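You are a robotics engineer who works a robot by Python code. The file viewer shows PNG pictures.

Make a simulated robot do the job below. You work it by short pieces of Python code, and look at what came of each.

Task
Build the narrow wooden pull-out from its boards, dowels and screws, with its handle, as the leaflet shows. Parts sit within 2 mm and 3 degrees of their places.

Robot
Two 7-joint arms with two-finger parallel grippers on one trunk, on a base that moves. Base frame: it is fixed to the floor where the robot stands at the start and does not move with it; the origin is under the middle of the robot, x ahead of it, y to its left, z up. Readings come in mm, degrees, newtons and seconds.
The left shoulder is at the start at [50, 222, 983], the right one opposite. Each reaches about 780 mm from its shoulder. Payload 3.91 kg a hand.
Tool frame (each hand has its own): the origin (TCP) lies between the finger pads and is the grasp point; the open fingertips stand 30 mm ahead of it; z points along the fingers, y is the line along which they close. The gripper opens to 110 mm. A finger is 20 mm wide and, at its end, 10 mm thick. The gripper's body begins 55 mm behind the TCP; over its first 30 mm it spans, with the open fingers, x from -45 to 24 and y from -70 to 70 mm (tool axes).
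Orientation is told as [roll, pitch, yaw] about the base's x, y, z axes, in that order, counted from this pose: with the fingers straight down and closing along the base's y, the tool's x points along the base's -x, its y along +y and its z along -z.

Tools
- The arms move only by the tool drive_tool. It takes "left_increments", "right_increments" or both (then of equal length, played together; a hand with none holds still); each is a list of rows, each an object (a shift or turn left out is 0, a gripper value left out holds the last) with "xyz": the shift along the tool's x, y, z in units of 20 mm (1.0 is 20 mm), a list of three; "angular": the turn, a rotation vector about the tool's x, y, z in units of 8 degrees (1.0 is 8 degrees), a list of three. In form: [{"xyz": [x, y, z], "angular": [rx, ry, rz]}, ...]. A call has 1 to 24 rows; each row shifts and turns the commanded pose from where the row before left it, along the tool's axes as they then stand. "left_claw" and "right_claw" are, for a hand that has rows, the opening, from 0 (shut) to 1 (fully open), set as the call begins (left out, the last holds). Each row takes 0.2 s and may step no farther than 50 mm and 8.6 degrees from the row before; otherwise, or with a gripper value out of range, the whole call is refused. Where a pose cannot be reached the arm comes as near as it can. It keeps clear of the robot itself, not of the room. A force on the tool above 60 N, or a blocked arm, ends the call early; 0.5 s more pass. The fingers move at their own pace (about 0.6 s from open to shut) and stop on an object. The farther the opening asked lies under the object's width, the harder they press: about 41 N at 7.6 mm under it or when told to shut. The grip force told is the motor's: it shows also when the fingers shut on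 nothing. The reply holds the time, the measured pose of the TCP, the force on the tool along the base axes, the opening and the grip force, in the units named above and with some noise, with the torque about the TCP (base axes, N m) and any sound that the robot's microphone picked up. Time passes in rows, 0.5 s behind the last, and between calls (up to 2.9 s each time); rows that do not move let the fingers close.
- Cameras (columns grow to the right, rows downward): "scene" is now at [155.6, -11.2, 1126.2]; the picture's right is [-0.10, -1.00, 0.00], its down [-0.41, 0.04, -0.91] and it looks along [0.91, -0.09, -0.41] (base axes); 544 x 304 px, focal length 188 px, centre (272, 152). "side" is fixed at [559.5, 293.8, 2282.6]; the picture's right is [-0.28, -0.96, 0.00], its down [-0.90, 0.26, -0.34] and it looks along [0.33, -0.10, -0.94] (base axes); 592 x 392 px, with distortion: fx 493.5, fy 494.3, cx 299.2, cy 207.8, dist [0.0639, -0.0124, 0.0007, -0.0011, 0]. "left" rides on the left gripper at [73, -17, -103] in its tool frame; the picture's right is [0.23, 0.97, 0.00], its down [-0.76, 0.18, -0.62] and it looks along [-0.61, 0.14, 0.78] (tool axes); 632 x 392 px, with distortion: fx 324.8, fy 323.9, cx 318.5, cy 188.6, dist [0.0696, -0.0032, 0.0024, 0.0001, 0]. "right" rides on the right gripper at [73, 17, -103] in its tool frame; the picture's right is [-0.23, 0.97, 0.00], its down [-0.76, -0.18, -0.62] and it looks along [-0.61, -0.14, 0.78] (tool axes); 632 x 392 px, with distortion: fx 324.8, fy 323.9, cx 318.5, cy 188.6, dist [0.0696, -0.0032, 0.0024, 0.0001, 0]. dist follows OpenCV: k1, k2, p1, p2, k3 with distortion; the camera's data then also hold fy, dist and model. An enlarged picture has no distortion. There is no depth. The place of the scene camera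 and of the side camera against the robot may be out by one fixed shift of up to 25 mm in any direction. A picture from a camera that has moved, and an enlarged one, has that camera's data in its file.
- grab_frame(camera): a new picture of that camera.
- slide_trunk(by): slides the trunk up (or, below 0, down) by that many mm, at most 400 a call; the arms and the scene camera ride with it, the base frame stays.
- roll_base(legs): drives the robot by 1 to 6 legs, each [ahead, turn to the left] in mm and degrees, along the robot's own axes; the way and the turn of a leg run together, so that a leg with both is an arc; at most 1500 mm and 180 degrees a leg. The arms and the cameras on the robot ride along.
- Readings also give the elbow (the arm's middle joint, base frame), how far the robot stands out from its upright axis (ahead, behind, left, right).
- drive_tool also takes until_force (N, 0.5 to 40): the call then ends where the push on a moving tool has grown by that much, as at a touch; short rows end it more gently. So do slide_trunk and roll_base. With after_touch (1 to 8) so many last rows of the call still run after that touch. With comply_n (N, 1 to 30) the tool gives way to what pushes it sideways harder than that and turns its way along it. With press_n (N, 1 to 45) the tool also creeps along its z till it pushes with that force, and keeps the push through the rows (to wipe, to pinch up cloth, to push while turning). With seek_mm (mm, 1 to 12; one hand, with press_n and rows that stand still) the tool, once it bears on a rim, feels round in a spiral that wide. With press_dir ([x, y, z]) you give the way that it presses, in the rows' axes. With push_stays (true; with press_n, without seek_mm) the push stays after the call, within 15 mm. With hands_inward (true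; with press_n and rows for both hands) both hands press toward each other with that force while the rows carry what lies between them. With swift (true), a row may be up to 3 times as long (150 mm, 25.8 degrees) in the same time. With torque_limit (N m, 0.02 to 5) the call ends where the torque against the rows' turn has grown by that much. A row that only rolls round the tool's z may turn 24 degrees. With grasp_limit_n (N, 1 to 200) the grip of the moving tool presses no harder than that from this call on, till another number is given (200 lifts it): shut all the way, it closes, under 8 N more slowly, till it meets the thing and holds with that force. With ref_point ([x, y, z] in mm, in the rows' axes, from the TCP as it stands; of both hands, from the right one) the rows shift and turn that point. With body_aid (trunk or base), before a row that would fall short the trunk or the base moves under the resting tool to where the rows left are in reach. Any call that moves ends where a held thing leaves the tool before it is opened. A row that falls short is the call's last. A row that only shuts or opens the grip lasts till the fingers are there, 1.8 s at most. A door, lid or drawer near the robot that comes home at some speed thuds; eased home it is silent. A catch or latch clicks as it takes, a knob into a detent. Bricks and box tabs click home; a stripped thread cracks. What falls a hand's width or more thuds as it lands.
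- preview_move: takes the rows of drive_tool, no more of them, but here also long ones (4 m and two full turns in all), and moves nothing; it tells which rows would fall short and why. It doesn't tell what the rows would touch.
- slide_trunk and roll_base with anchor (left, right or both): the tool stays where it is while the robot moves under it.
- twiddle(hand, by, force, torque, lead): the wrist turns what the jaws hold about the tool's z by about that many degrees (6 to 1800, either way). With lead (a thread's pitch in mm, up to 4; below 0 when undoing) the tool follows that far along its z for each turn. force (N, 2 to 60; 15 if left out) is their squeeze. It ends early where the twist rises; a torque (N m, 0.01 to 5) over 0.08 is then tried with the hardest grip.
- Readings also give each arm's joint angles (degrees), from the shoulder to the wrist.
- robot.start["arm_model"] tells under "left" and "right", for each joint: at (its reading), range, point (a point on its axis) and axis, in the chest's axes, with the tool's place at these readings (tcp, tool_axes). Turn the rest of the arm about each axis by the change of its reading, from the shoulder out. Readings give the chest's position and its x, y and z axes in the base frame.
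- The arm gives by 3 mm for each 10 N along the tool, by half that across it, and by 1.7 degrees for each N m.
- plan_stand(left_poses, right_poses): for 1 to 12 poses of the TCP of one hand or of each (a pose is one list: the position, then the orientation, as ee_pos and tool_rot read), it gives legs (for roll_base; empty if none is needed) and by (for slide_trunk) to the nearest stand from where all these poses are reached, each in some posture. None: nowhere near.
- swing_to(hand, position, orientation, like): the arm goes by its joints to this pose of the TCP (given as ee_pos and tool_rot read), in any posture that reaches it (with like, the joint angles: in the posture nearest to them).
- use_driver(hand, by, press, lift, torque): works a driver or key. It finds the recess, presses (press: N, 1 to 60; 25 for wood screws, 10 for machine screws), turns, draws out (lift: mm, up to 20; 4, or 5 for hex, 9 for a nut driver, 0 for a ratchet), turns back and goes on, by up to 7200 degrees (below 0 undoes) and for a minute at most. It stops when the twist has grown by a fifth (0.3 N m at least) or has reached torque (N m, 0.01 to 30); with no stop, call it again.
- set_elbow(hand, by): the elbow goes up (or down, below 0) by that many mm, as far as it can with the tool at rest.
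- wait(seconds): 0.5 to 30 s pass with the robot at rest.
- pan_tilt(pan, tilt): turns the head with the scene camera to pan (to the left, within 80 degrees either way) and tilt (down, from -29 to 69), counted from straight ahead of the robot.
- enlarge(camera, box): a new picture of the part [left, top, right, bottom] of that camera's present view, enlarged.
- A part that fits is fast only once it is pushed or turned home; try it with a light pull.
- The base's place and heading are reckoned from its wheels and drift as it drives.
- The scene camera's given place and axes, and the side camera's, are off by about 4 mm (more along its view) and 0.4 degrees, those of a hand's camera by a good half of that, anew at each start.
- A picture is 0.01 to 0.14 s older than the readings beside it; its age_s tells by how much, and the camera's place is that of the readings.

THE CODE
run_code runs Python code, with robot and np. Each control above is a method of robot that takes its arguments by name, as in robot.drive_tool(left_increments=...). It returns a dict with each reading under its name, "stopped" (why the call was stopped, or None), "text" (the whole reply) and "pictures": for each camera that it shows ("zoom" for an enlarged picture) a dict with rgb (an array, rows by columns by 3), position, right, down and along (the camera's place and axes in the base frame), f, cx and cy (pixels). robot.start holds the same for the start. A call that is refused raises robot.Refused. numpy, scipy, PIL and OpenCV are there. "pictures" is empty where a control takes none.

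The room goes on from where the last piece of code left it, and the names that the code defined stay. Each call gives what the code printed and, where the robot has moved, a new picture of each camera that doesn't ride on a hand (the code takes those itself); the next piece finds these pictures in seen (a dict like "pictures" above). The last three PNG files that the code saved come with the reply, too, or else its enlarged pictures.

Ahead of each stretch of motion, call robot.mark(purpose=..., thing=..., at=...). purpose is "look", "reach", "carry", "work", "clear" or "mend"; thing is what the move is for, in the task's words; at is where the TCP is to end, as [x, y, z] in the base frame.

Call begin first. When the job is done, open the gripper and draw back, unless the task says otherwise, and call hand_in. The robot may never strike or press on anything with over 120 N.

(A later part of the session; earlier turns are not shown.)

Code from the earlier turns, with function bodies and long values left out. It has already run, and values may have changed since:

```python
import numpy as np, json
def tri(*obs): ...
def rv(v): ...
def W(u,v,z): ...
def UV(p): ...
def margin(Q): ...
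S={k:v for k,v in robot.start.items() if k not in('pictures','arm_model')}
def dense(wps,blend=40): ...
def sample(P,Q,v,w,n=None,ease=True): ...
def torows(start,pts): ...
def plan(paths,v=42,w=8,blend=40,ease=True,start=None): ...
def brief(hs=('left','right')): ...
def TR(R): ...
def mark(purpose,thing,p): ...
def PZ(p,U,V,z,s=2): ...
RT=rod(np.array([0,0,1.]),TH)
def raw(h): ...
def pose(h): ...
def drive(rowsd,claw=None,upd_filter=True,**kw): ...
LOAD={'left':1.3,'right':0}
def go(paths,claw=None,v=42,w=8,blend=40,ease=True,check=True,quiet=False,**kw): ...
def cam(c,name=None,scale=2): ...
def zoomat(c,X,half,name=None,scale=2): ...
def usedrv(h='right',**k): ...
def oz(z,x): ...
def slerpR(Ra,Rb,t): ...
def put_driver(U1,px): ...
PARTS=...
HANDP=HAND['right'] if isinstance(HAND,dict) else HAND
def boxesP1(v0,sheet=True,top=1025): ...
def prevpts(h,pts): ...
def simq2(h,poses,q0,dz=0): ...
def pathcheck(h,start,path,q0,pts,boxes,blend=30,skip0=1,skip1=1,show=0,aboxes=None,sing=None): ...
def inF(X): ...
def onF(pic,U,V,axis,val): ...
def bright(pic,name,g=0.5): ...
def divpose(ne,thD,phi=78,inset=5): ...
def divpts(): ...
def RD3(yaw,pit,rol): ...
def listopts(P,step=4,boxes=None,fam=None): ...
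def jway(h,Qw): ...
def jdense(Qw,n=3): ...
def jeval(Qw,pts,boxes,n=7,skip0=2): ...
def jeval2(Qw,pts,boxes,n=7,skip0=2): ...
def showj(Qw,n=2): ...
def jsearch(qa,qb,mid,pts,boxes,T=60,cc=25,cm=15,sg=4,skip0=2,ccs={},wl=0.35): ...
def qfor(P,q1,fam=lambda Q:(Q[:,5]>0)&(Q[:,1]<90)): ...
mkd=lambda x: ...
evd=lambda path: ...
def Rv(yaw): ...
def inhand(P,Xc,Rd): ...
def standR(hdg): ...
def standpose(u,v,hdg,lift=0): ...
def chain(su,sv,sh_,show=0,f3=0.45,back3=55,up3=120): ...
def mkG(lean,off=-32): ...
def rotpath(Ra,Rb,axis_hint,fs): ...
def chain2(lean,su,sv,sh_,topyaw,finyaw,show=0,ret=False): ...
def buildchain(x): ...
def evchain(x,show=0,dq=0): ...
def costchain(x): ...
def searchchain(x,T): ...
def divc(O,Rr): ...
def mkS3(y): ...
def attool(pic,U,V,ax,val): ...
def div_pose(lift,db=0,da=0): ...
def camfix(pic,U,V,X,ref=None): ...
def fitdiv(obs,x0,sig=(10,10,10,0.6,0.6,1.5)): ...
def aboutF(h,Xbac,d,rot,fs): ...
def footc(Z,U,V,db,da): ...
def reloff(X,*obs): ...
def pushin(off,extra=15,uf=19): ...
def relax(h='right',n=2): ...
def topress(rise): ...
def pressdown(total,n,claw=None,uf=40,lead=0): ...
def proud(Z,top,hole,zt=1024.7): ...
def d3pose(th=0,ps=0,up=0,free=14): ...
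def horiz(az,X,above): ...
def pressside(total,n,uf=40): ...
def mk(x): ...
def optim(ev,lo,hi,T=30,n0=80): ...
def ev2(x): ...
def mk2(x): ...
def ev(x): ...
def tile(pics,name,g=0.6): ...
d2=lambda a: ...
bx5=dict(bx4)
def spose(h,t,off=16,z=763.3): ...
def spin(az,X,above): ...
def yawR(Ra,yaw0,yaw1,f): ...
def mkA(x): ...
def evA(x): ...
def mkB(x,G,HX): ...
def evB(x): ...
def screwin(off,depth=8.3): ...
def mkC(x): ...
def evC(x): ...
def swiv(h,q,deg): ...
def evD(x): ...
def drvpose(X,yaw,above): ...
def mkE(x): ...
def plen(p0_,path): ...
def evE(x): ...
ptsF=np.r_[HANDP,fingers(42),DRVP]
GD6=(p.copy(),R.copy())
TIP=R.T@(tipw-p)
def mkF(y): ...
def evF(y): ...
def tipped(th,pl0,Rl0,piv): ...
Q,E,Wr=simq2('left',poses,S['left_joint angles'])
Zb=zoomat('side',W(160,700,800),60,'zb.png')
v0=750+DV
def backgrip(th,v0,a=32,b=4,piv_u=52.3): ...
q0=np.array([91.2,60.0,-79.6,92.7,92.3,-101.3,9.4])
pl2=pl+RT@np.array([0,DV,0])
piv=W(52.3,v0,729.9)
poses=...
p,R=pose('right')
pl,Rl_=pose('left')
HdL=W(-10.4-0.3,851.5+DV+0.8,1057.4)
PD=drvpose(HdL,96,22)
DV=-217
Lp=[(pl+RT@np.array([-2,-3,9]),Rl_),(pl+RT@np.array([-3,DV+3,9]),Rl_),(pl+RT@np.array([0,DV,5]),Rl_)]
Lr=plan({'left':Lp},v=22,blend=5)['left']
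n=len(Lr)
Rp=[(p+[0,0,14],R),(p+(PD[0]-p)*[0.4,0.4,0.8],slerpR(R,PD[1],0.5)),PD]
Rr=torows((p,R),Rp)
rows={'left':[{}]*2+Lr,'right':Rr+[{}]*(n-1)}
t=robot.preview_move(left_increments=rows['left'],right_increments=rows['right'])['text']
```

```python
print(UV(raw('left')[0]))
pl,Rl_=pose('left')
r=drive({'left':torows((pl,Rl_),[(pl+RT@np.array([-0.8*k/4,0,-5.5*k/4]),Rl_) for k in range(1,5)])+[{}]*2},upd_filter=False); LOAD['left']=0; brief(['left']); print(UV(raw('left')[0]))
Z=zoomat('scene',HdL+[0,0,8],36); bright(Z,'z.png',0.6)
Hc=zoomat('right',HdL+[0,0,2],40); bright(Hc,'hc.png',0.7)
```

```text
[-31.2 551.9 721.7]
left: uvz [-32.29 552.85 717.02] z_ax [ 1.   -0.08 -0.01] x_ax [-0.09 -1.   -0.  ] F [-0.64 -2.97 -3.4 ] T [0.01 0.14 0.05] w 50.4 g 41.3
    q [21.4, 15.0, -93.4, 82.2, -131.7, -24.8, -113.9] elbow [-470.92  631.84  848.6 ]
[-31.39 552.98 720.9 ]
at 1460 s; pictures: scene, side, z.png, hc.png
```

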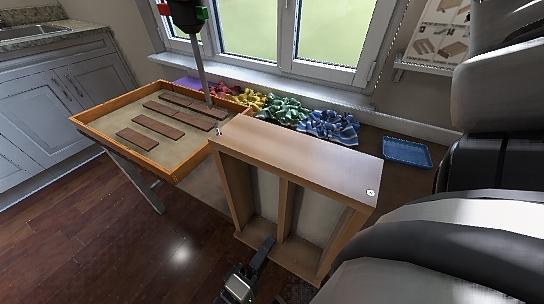

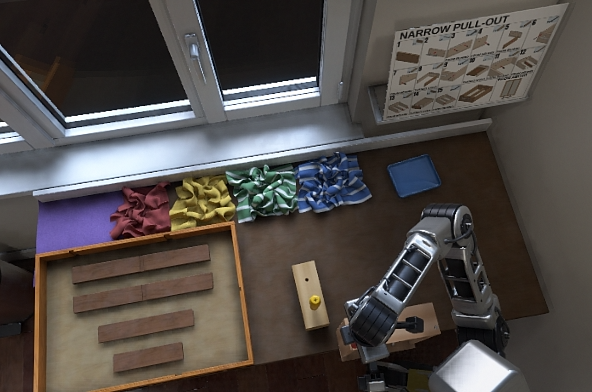

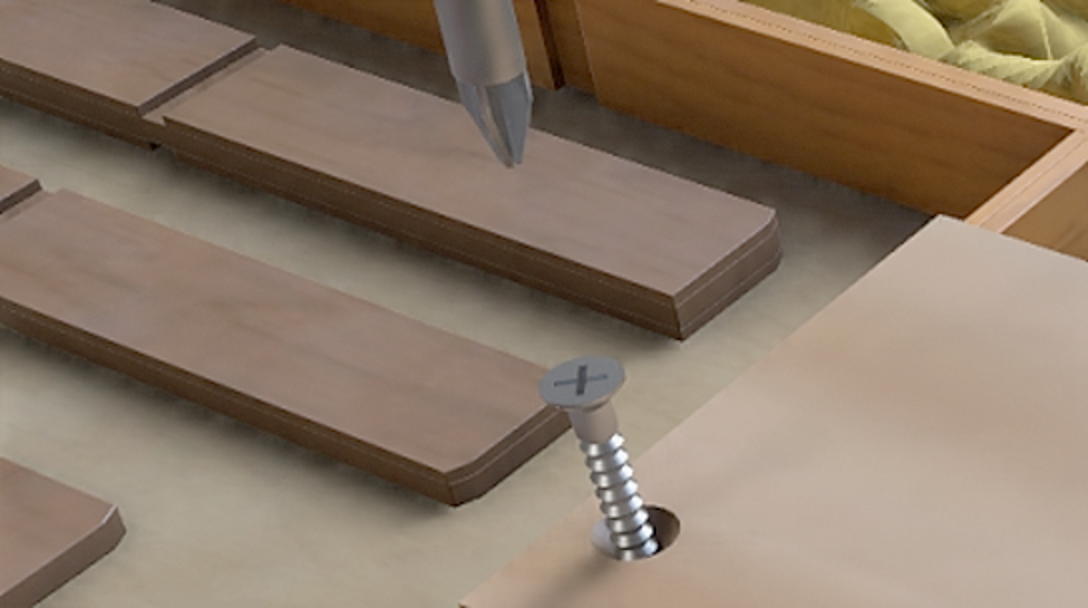

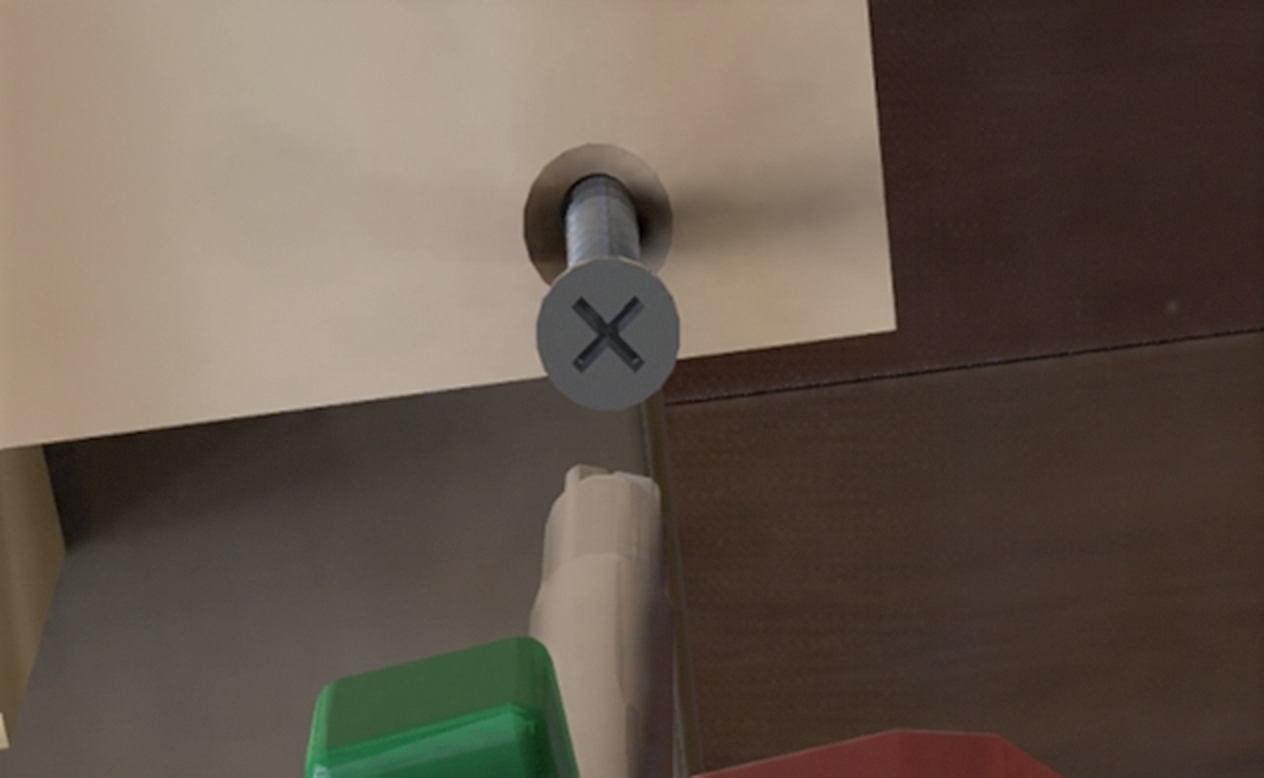

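```python
HdL,e=tri((Hc,608/2,333/2),(Z,582/2,381/2)); print(UV(HdL),e)
off,e=reloff(HdL,(Hc,(597,476),(608,333)),(Z,(511,163),(582,381))); print(off,e)
pl,Rl_=pose('left'); p,R=pose('right'); d=RT@np.array([-off[0],-off[1]-0.3,5.5-off[2]])
mark('reach','wood screw',p+d)
r=drive({'left':torows((pl,Rl_),[(pl+RT@np.array([0,-0.6*f,-1.8*f]),Rl_) for f in (0.5,1,1,1)]),'right':torows((p,R),[(p+d*f,R) for f in (0.3,0.65,0.9,1)])}); brief()
Z=zoomat('scene',HdL+[0,0,2],24); bright(Z,'z.png',0.6)
Hc=zoomat('right',HdL+[0,0,2],40); bright(Hc,'hc.png',0.7)
```

```text
[  -9.93  635.33 1057.27] [0.38, 0.38]
[ 0.33  1.66 21.93] [0.43, 0.43]
left: uvz [-31.7  552.71 718.73] z_ax [ 1.   -0.08 -0.  ] x_ax [-0.08 -1.   -0.  ] F [ 1.75 -1.55 -1.1 ] T [-0.01  0.18  0.03] w 50.4 g 41.4
    q [21.4, 15.0, -93.4, 82.2, -131.8, -24.9, -113.9] elbow [-470.92  631.84  848.6 ]
right: uvz [ -10.21  634.68 1233.33] z_ax [-0.   -0.01 -1.  ] x_ax [ 0.11 -0.99  0.01] F [-0.23  0.28 -3.5 ] T [-0.01 -0.    0.  ] w 41.9 g 41.7
    q [143.6, 37.6, -97.8, 97.6, 136.8, -108.7, 38.1] elbow [ 167.11  435.69 1317.3 ]
at 1462 s; pictures: scene, side, z.png, hc.png
```

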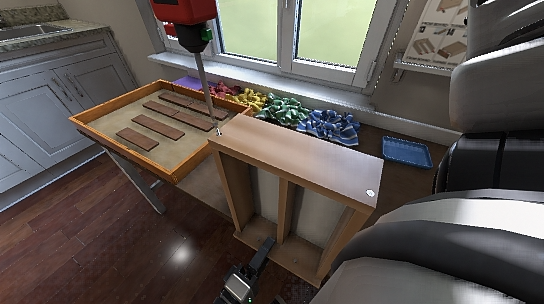

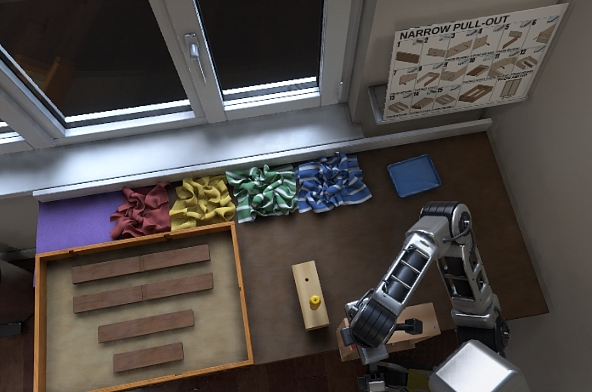

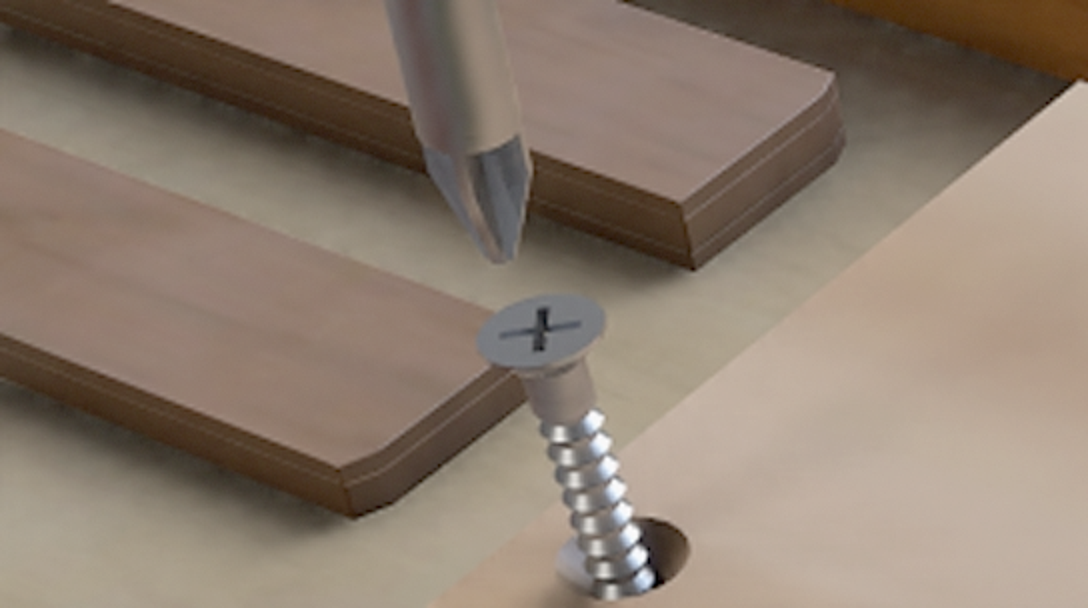

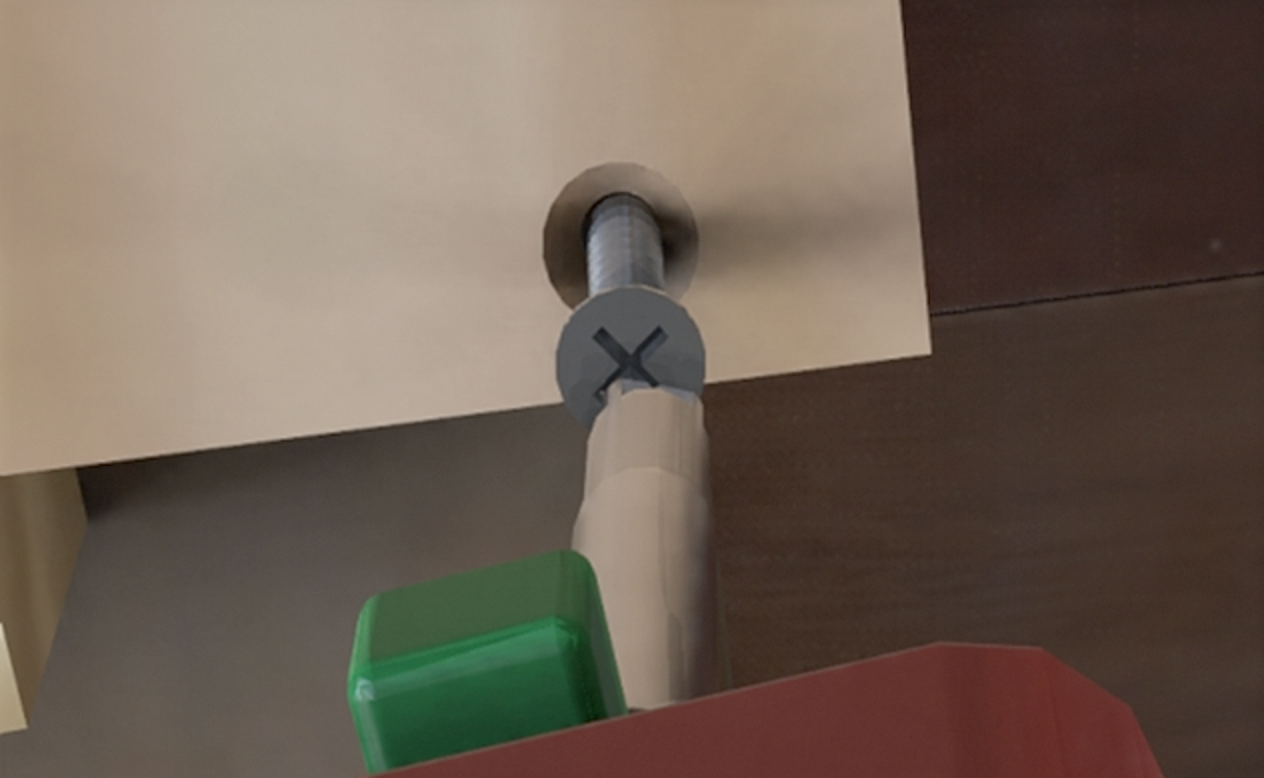

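```python
off,e=reloff(HdL,(Hc,(638,389),(631,361)),(Z,(503,261),(542,330))); print(off,e)
if np.hypot(off[0],off[1])<1.4:
    mark('work','wood screw',pose('right')[0]+[0,0,-23])
    r=usedrv(by=7200,press=28,lift=6); brief(['left'])
    Z=zoomat('scene',HdL+[0,0,-17],24); bright(Z,'z.png',0.6)
    Hc=zoomat('right',HdL+[0,0,-17],40); bright(Hc,'hc.png',0.7)
```

```text
[-0.7   0.34  5.32] [0.45, 0.45]
  >> turned: 0.0
  >> stopped: the driver has come to a stand: the screw is home, or wants a harder push
stopped: the driver has come to a stand: the screw is home, or wants a harder push t 1489.5
right: uvz [  -8.74  634.5  1208.66] z_ax [-0.01 -0.02 -1.  ] x_ax [ 0.14 -0.99  0.01] F [ 0.19 -0.99 -4.5 ] T [-0.01  0.02 -0.03] w 41.9 g 41.4
    q [139.7, 39.8, -95.9, 102.1, 134.6, -107.0, 38.4] elbow [ 180.69  437.61 1300.4 ]
left: uvz [-31.7  552.71 718.73] z_ax [ 1.   -0.08 -0.  ] x_ax [-0.08 -1.   -0.  ] F [1.79 0.16 3.  ] T [-0.03  0.09 -0.25] w 50.4 g 41.1
    q [22.0, 15.2, -93.9, 82.3, -131.9, -25.0, -113.3] elbow [-476.6   635.84  848.4 ]
at 1490 s; pictures: scene, side, z.png, hc.png
```

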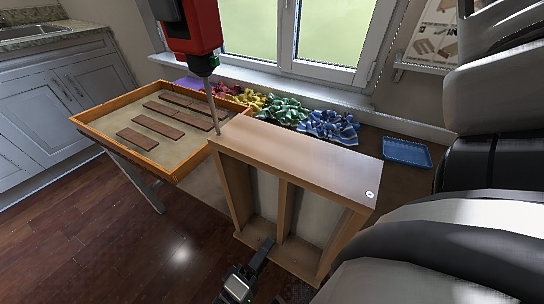

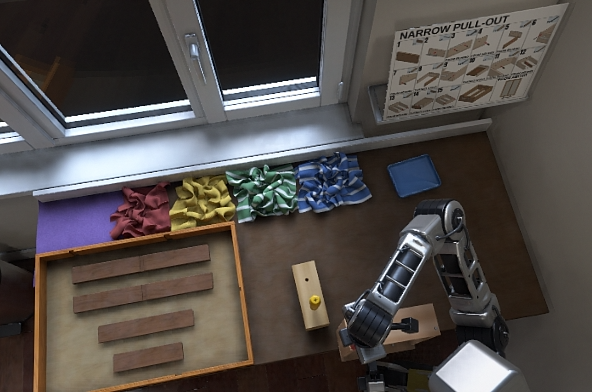

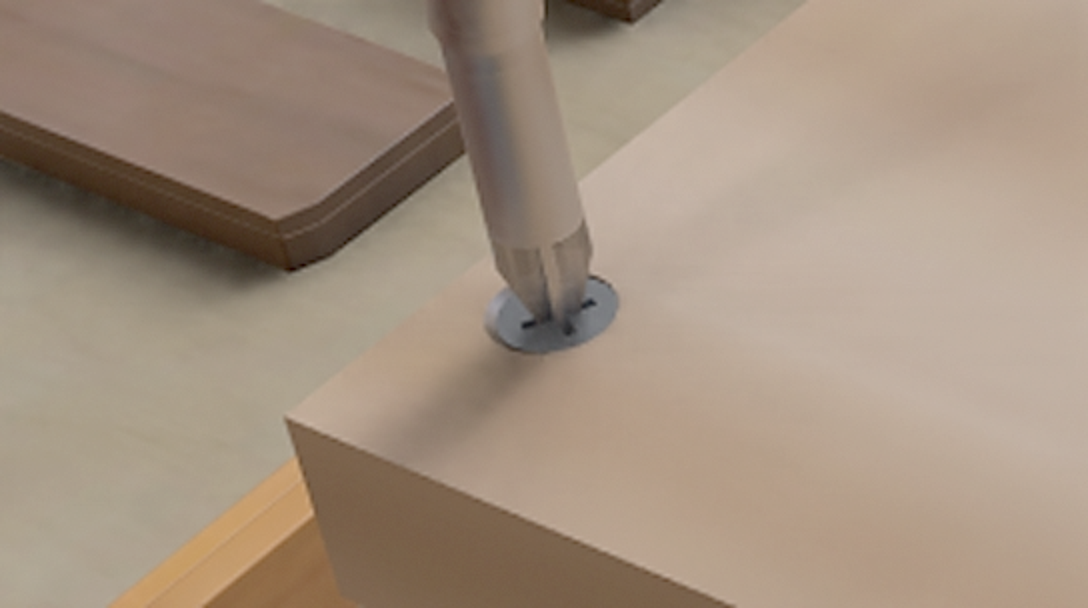

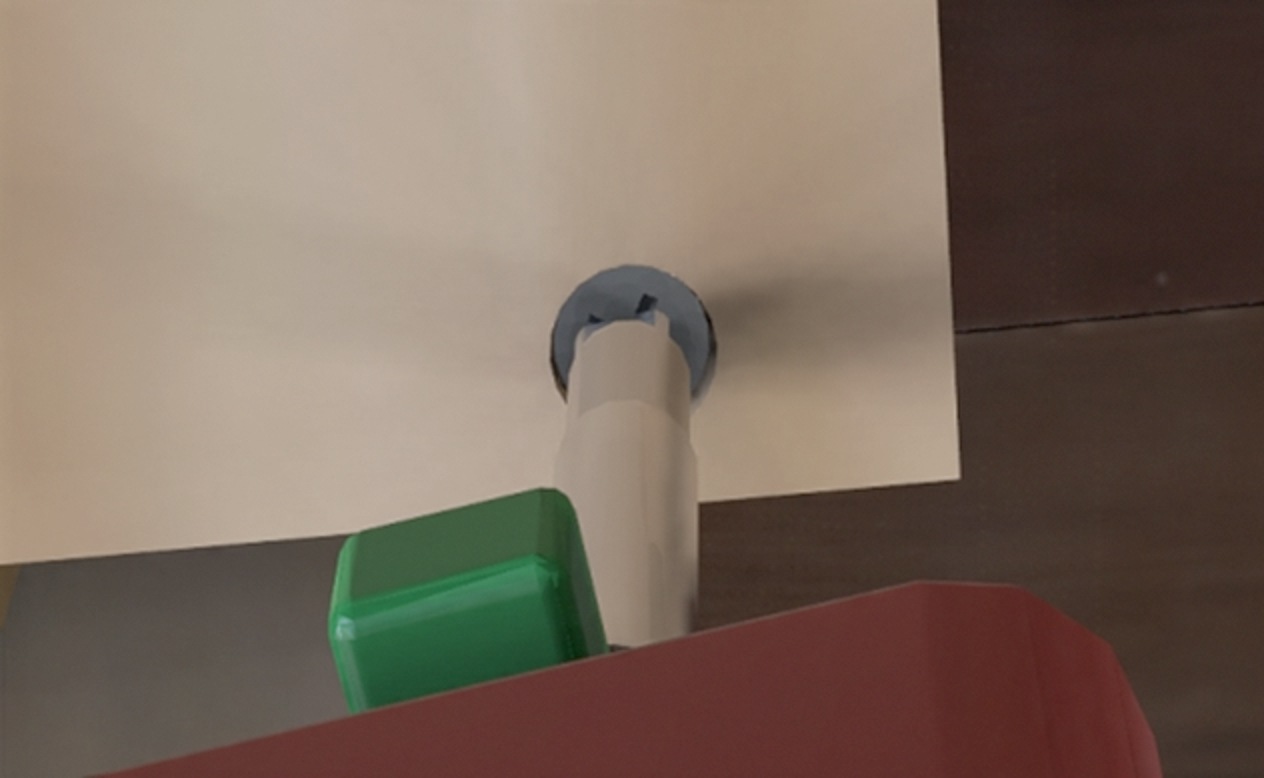

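```python
p,R=pose('right')
bxG={k:b for k,b in boxesP1(533).items() if k in ('yellow','sL','sR','sh','wall','shelf')}; bxG['backb']=([-27,421,1024],[53,645,1040])
XH=W(204.9,702.6,800)
PH=drvpose(XH,92.7,8)
path=[(p+[0,0,24],R),(W(75,672,1228),R),(W(190,698,1130),PH[1]),(PH[0]+[0,0,50],PH[1]),PH]
o=pathcheck('right',(p,R),path,S['right_joint angles'],ptsF,bxG,blend=20,skip0=2,show=8)
if o[0]>4 and o[1]>10:
    mark('carry','electric driver',GD6[0])
    go({'right':path},v=30,w=6,blend=20)
    U1=zoomat('right',XH+[0,0,3],40); bright(U1,'hc.png',0.7)
    Z=zoomat('scene',XH+[0,0,10],24); bright(Z,'z.png',0.6)
    Z2=zoomat('scene',W(0,535,1035),120); bright(Z2,'z2.png',0.6)
```

```text
[  -3.  637. 1228.] [ 145.   38. -101.   98.  137. -108.   34.] E [ 169.  429. 1318.] 7
   [  55.  663. 1229.] [ 149.   39. -114.   90.  135. -107.   19.] E [ 166.  416. 1325.] 8
   [  92.  676. 1213.] [ 148.   41. -118.   87.  131. -106.   13.] E [ 175.  416. 1315.] 9
   [ 141.  687. 1172.] [ 144.   45. -122.   87.  125. -102.    9.] E [ 195.  413. 1292.] 13
   [ 174.  694. 1144.] [ 141.   48. -124.   86.  121.  -99.    6.] E [ 205.  414. 1278.] 16
   [ 197.  700. 1085.] [ 136.   51. -127.   88.  117.  -92.    5.] E [ 218.  413. 1255.] 20
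   [ 203.  701. 1042.] [ 132.   53. -129.   91.  114.  -87.    5.] E [ 225.  414. 1240.] 18
   [205. 702. 978.] [ 126.   54. -131.   94.  110.  -79.    7.] E [ 232.  420. 1219.] 16
{'yellow': 44, 'sL': 36, 'sh': 33, 'backb': 21} arm 40 margin 7 n 19
right: uvz [203.81 702.53 976.02] z_ax [ 0. -0. -1.] x_ax [ 0.05 -1.    0.  ] F [ 0.41 -0.06 -3.3 ] T [ 0.02 -0.03  0.02] w 41.9 g 40.6
    q [117.0, 57.1, -118.3, 93.6, 103.9, -84.4, 8.5] elbow [ 243.99  419.21 1192.9 ]
at 1494 s; pictures: scene, side, hc.png, z.png, z2.png
```

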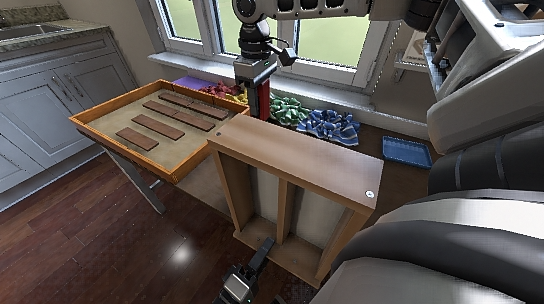

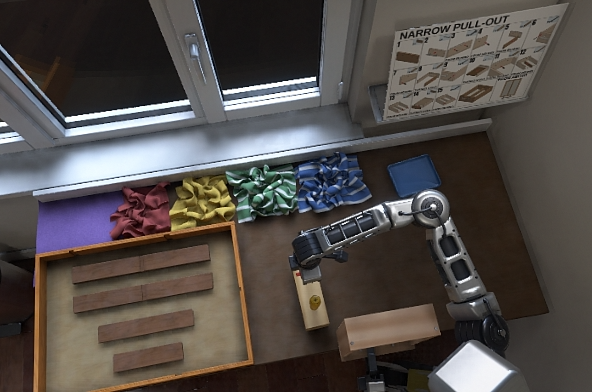

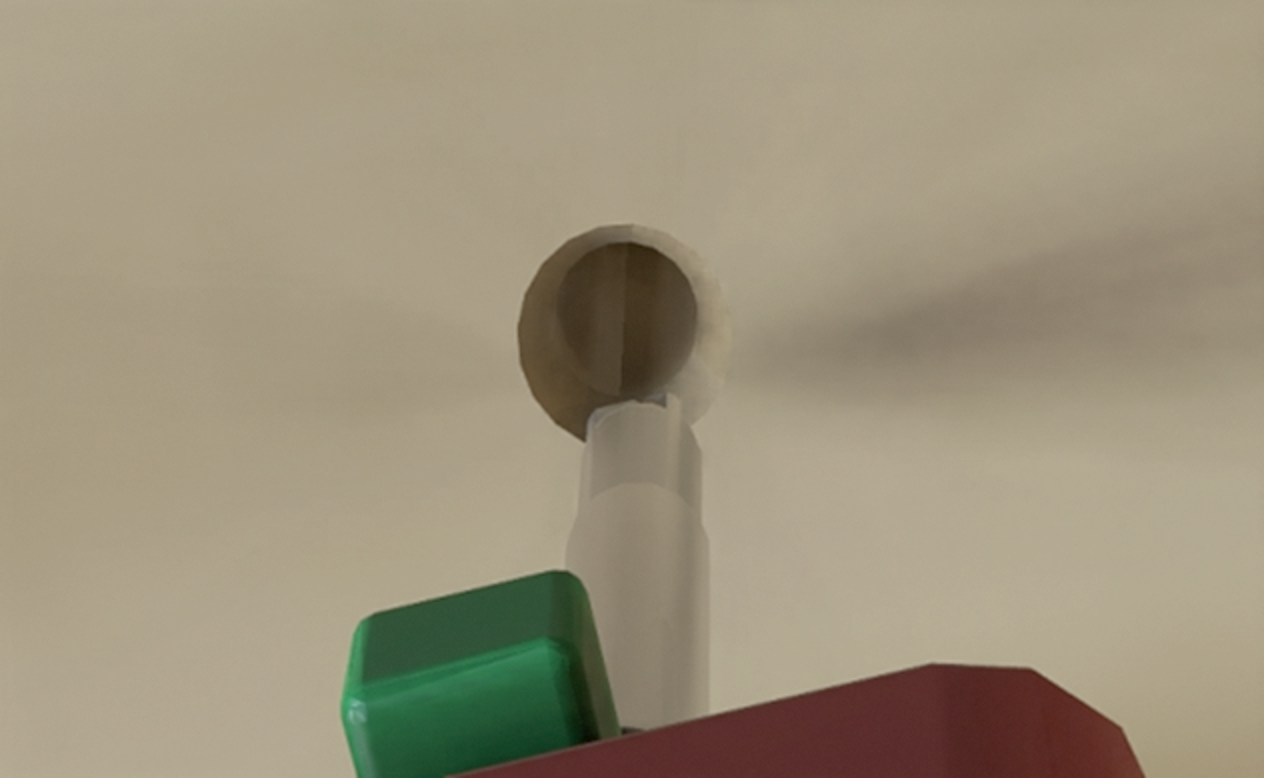

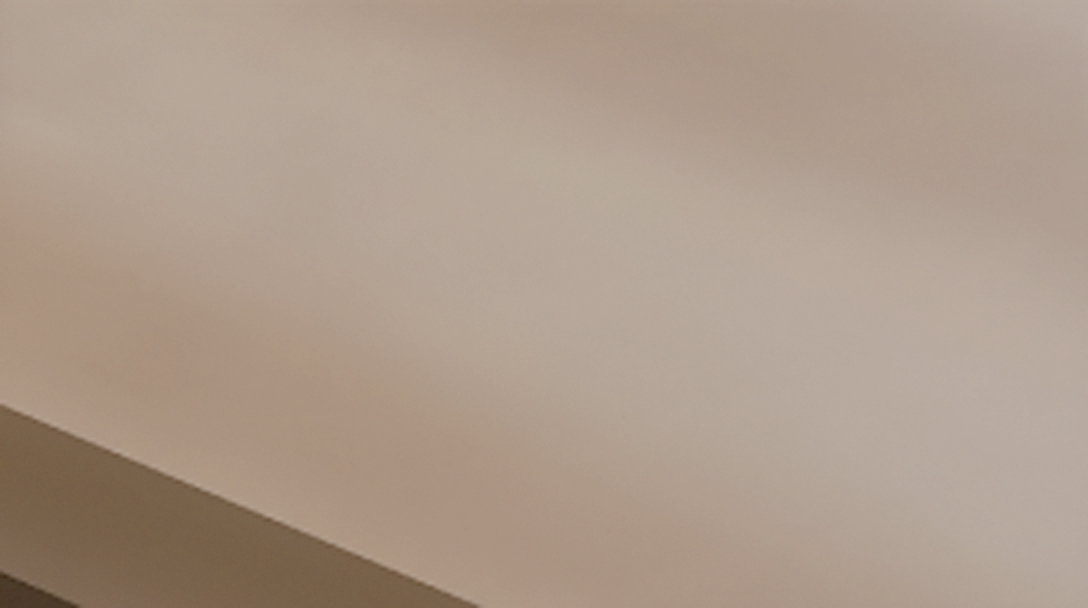

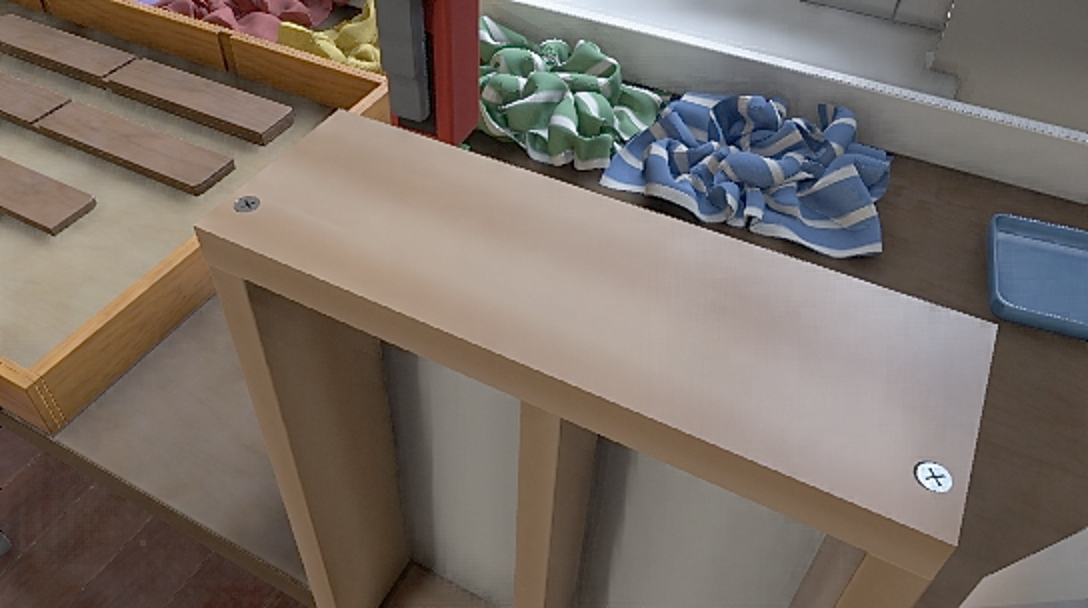

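```python
p,R=pose('right'); a=attool(U1,640,405,2,169.5); print(a,TIP); TIP=a
r=put_driver(U1,(624,335))
Hc=cam('right'); bright(Hc,'h.png',0.7)
```

```text
[ -0.76  -0.22 169.5 ] [ -1.15   0.   169.5 ]
[205.01 700.89 800.  ] [ 0.59 -1.76 -6.52]
right: uvz [204.51 699.79 905.52] z_ax [-0.    0.01 -1.  ] x_ax [ 0.05 -1.   -0.01] F [-0.11  2.3  -0.6 ] T [ 0.28 -0.12 -0.01] w 41.9 g 41.2
    q [110.2, 57.8, -121.7, 95.1, 99.6, -74.6, 9.4] elbow [ 243.38  422.67 1168.9 ]
at 1500 s; pictures: scene, side, h.png
```

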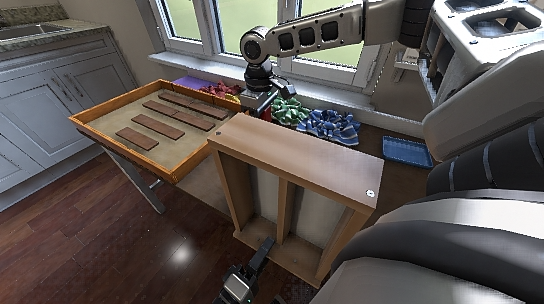

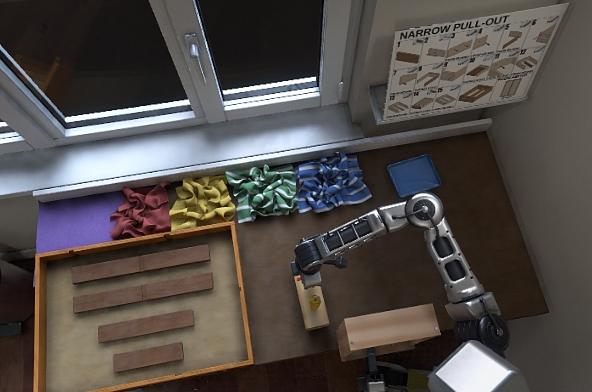

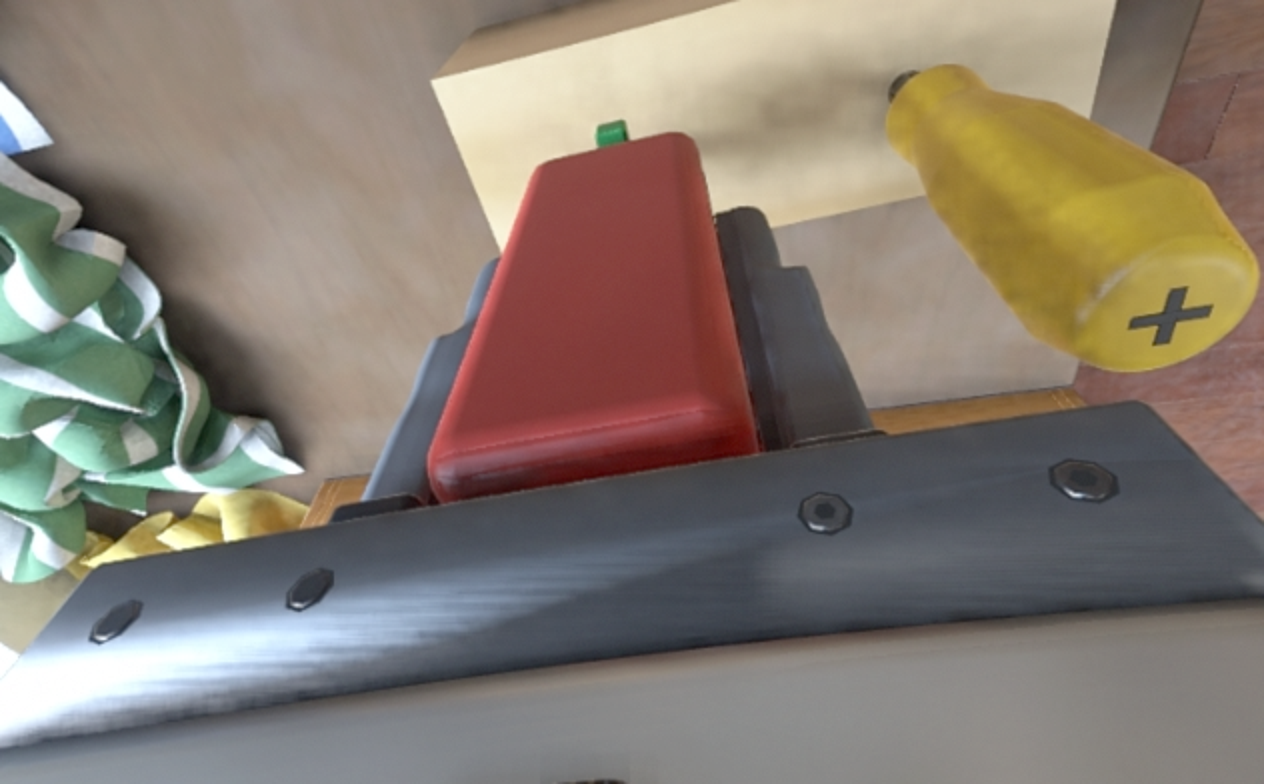

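```python
p,R=pose('right'); LOAD['right']=0
mark('clear','electric driver',p+[0,0,100])
pts=sample(*dense([(p,R),(p+[0,0,100],R)],0),26,5)[0]
r=drive({'right':[{}]+torows((p,R),pts)},{'right':62}); brief()
Zs=zoomat('side',W(10,535,900),62,'zs.png')
Hc=cam('right'); bright(Hc,'h.png',0.7)
```

```text
left: uvz [-31.7  552.71 718.73] z_ax [ 1.   -0.08 -0.  ] x_ax [-0.08 -1.   -0.  ] F [0.15 0.52 3.4 ] T [-0.05  0.12 -0.12] w 50.4 g 41.3
    q [21.7, 15.3, -93.6, 82.6, -131.8, -24.8, -113.7] elbow [-474.52  632.82  847.5 ]
right: uvz [ 205.73  700.09 1005.67] z_ax [ 0.  0. -1.] x_ax [ 0.05 -1.   -0.  ] F [ 0.21 -0.08 -0.8 ] T [-0.    0.03  0.03] w 61.7 g 0.0
    q [120.2, 57.3, -117.0, 92.7, 105.5, -88.4, 7.7] elbow [ 240.04  417.35 1197.8 ]
at 1503 s; pictures: scene, side, zs.png, h.png
```

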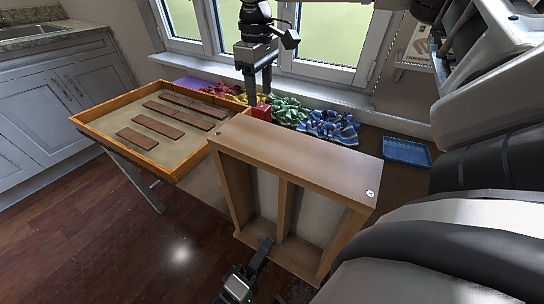

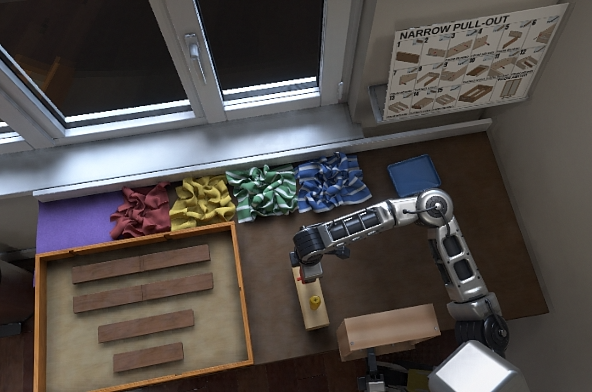

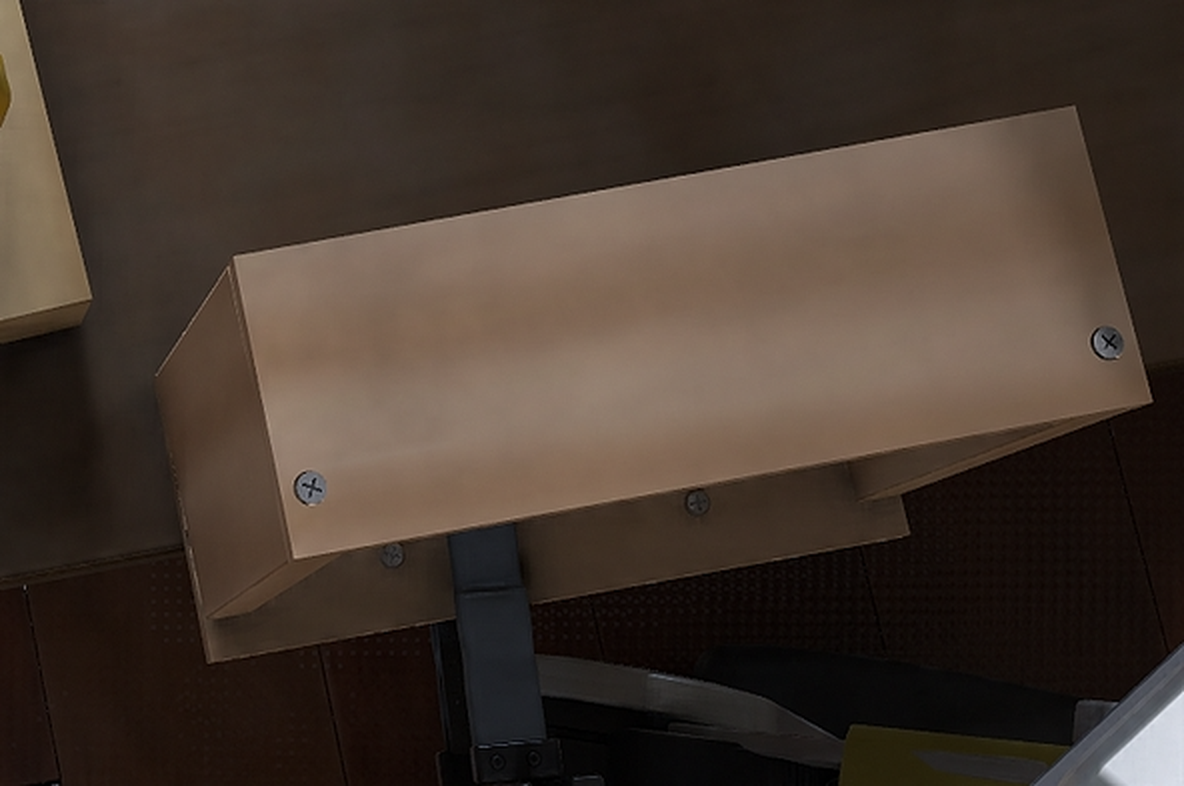

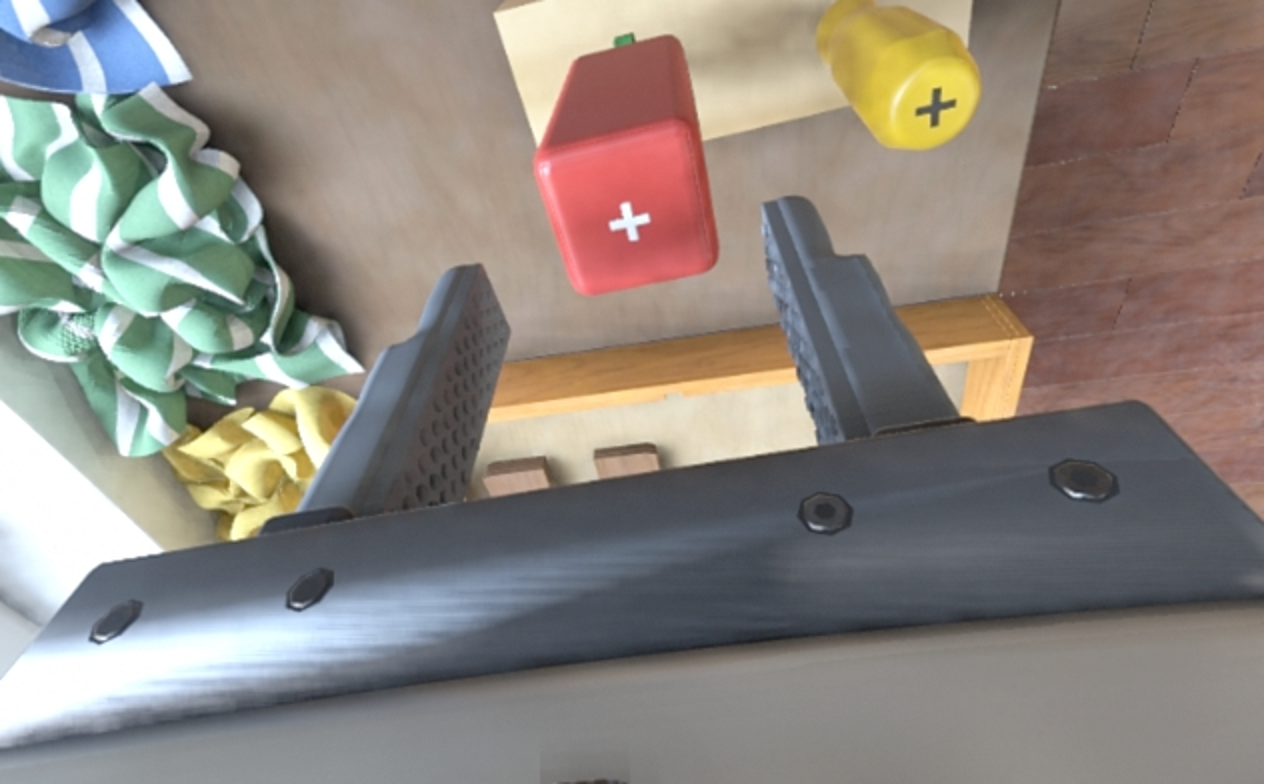

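```python
for a in ((232,256),(1074,106),(1153,401),(293,559)): print(PZ(Zs,*a,1039.7))
for a in ((208,663),(909,534),(155,378)): print(PZ(Zs,*a,744.9))
pl,Rl_=pose('left'); print(UV(raw('left')[0]))
def tiprows(ths,piv,ax,p0_,R0_):
    out=[]
    for t in ths:
        M=rv(ax*t); out.append((piv+M@(p0_-piv),M@R0_))
    return out
piv=W(52.8,532,729.9); axT=RT@np.array([0,1.,0])
for name,ths in (('5',np.arange(5,66,5)),('6',[3,8,14,20,26,32,38,44,50,55,59,62,63]),('8',[3,11,19,27,35,42,49,55,60,63]),('4',[2,5,9,13,17,21,25,29,33,37,41,45,49,53,57,60,62])):
    print(name,prevpts('left',tiprows(ths,piv,axT,pl,Rl_)))
```

```text
[  49.37  642.53 1039.7 ]
[  49.72  422.52 1039.7 ]
[ -24.95  422.07 1039.7 ]
[ -25.6   642.44 1039.7 ]
[-37.7  641.08 744.9 ]
[-37.23 420.42 744.9 ]
[ 48.36 640.47 744.9 ]
[-33.52 552.09 719.9 ]
5 every row is in reach
6 every row is in reach
8 every row is in reach
4 every row is in reach
at 1505 s; pictures: scene, side
```

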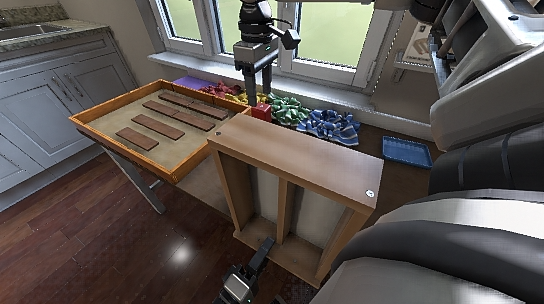

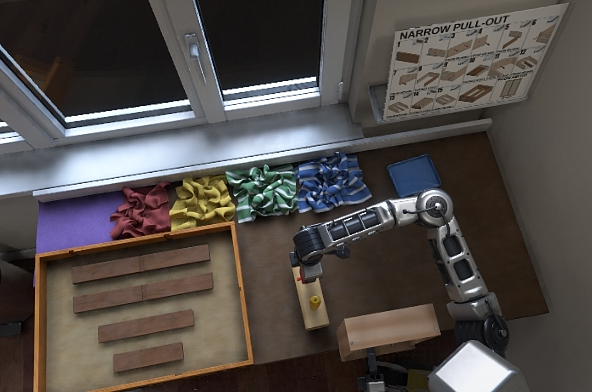

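```python
print(PARTS['front'].min(0),PARTS['front'].max(0))
piv=W(48.8,531,729.9); pl0,Rl0=pose('left')
pts=tiprows([2,6,11,16,21,26,31,36,41,46,50,54,57,59,60],piv,axT,pl0,Rl0)
t=prevpts('left',pts); print(t)
if 'every row' in t:
    mark('carry','pull-out',pts[-1][0])
    r=drive({'left':torows((pl0,Rl0),pts)},upd_filter=False); brief(['left']); print(UV(raw('left')[0]),RT.T@raw('left')[1][:,2])
    Zs=zoomat('side',W(190,535,870),85,'zs.png')
    Z=zoomat('scene',W(200,535,900),90); bright(Z,'z.png',0.6)
    Lc=cam('left'); bright(Lc,'l.png',0.7)
```

```text
[   0. -110.  -15.] [ 86.9 110.    0. ]
every row is in reach
left: uvz [ -1.12 552.71 794.03] z_ax [ 0.5  -0.08 -0.86] x_ax [-0.04 -1.    0.07] F [5.79 0.42 5.5 ] T [-0.05  0.49  0.04] w 50.4 g 41.2
    q [26.1, -6.4, -72.0, 102.4, -156.3, 85.0, -78.8] elbow [-356.91  617.89  855.  ]
[ -1.45 552.76 796.  ] [ 0.49 -0.08 -0.87]
at 1512 s; pictures: scene, side, zs.png, z.png, l.png
```

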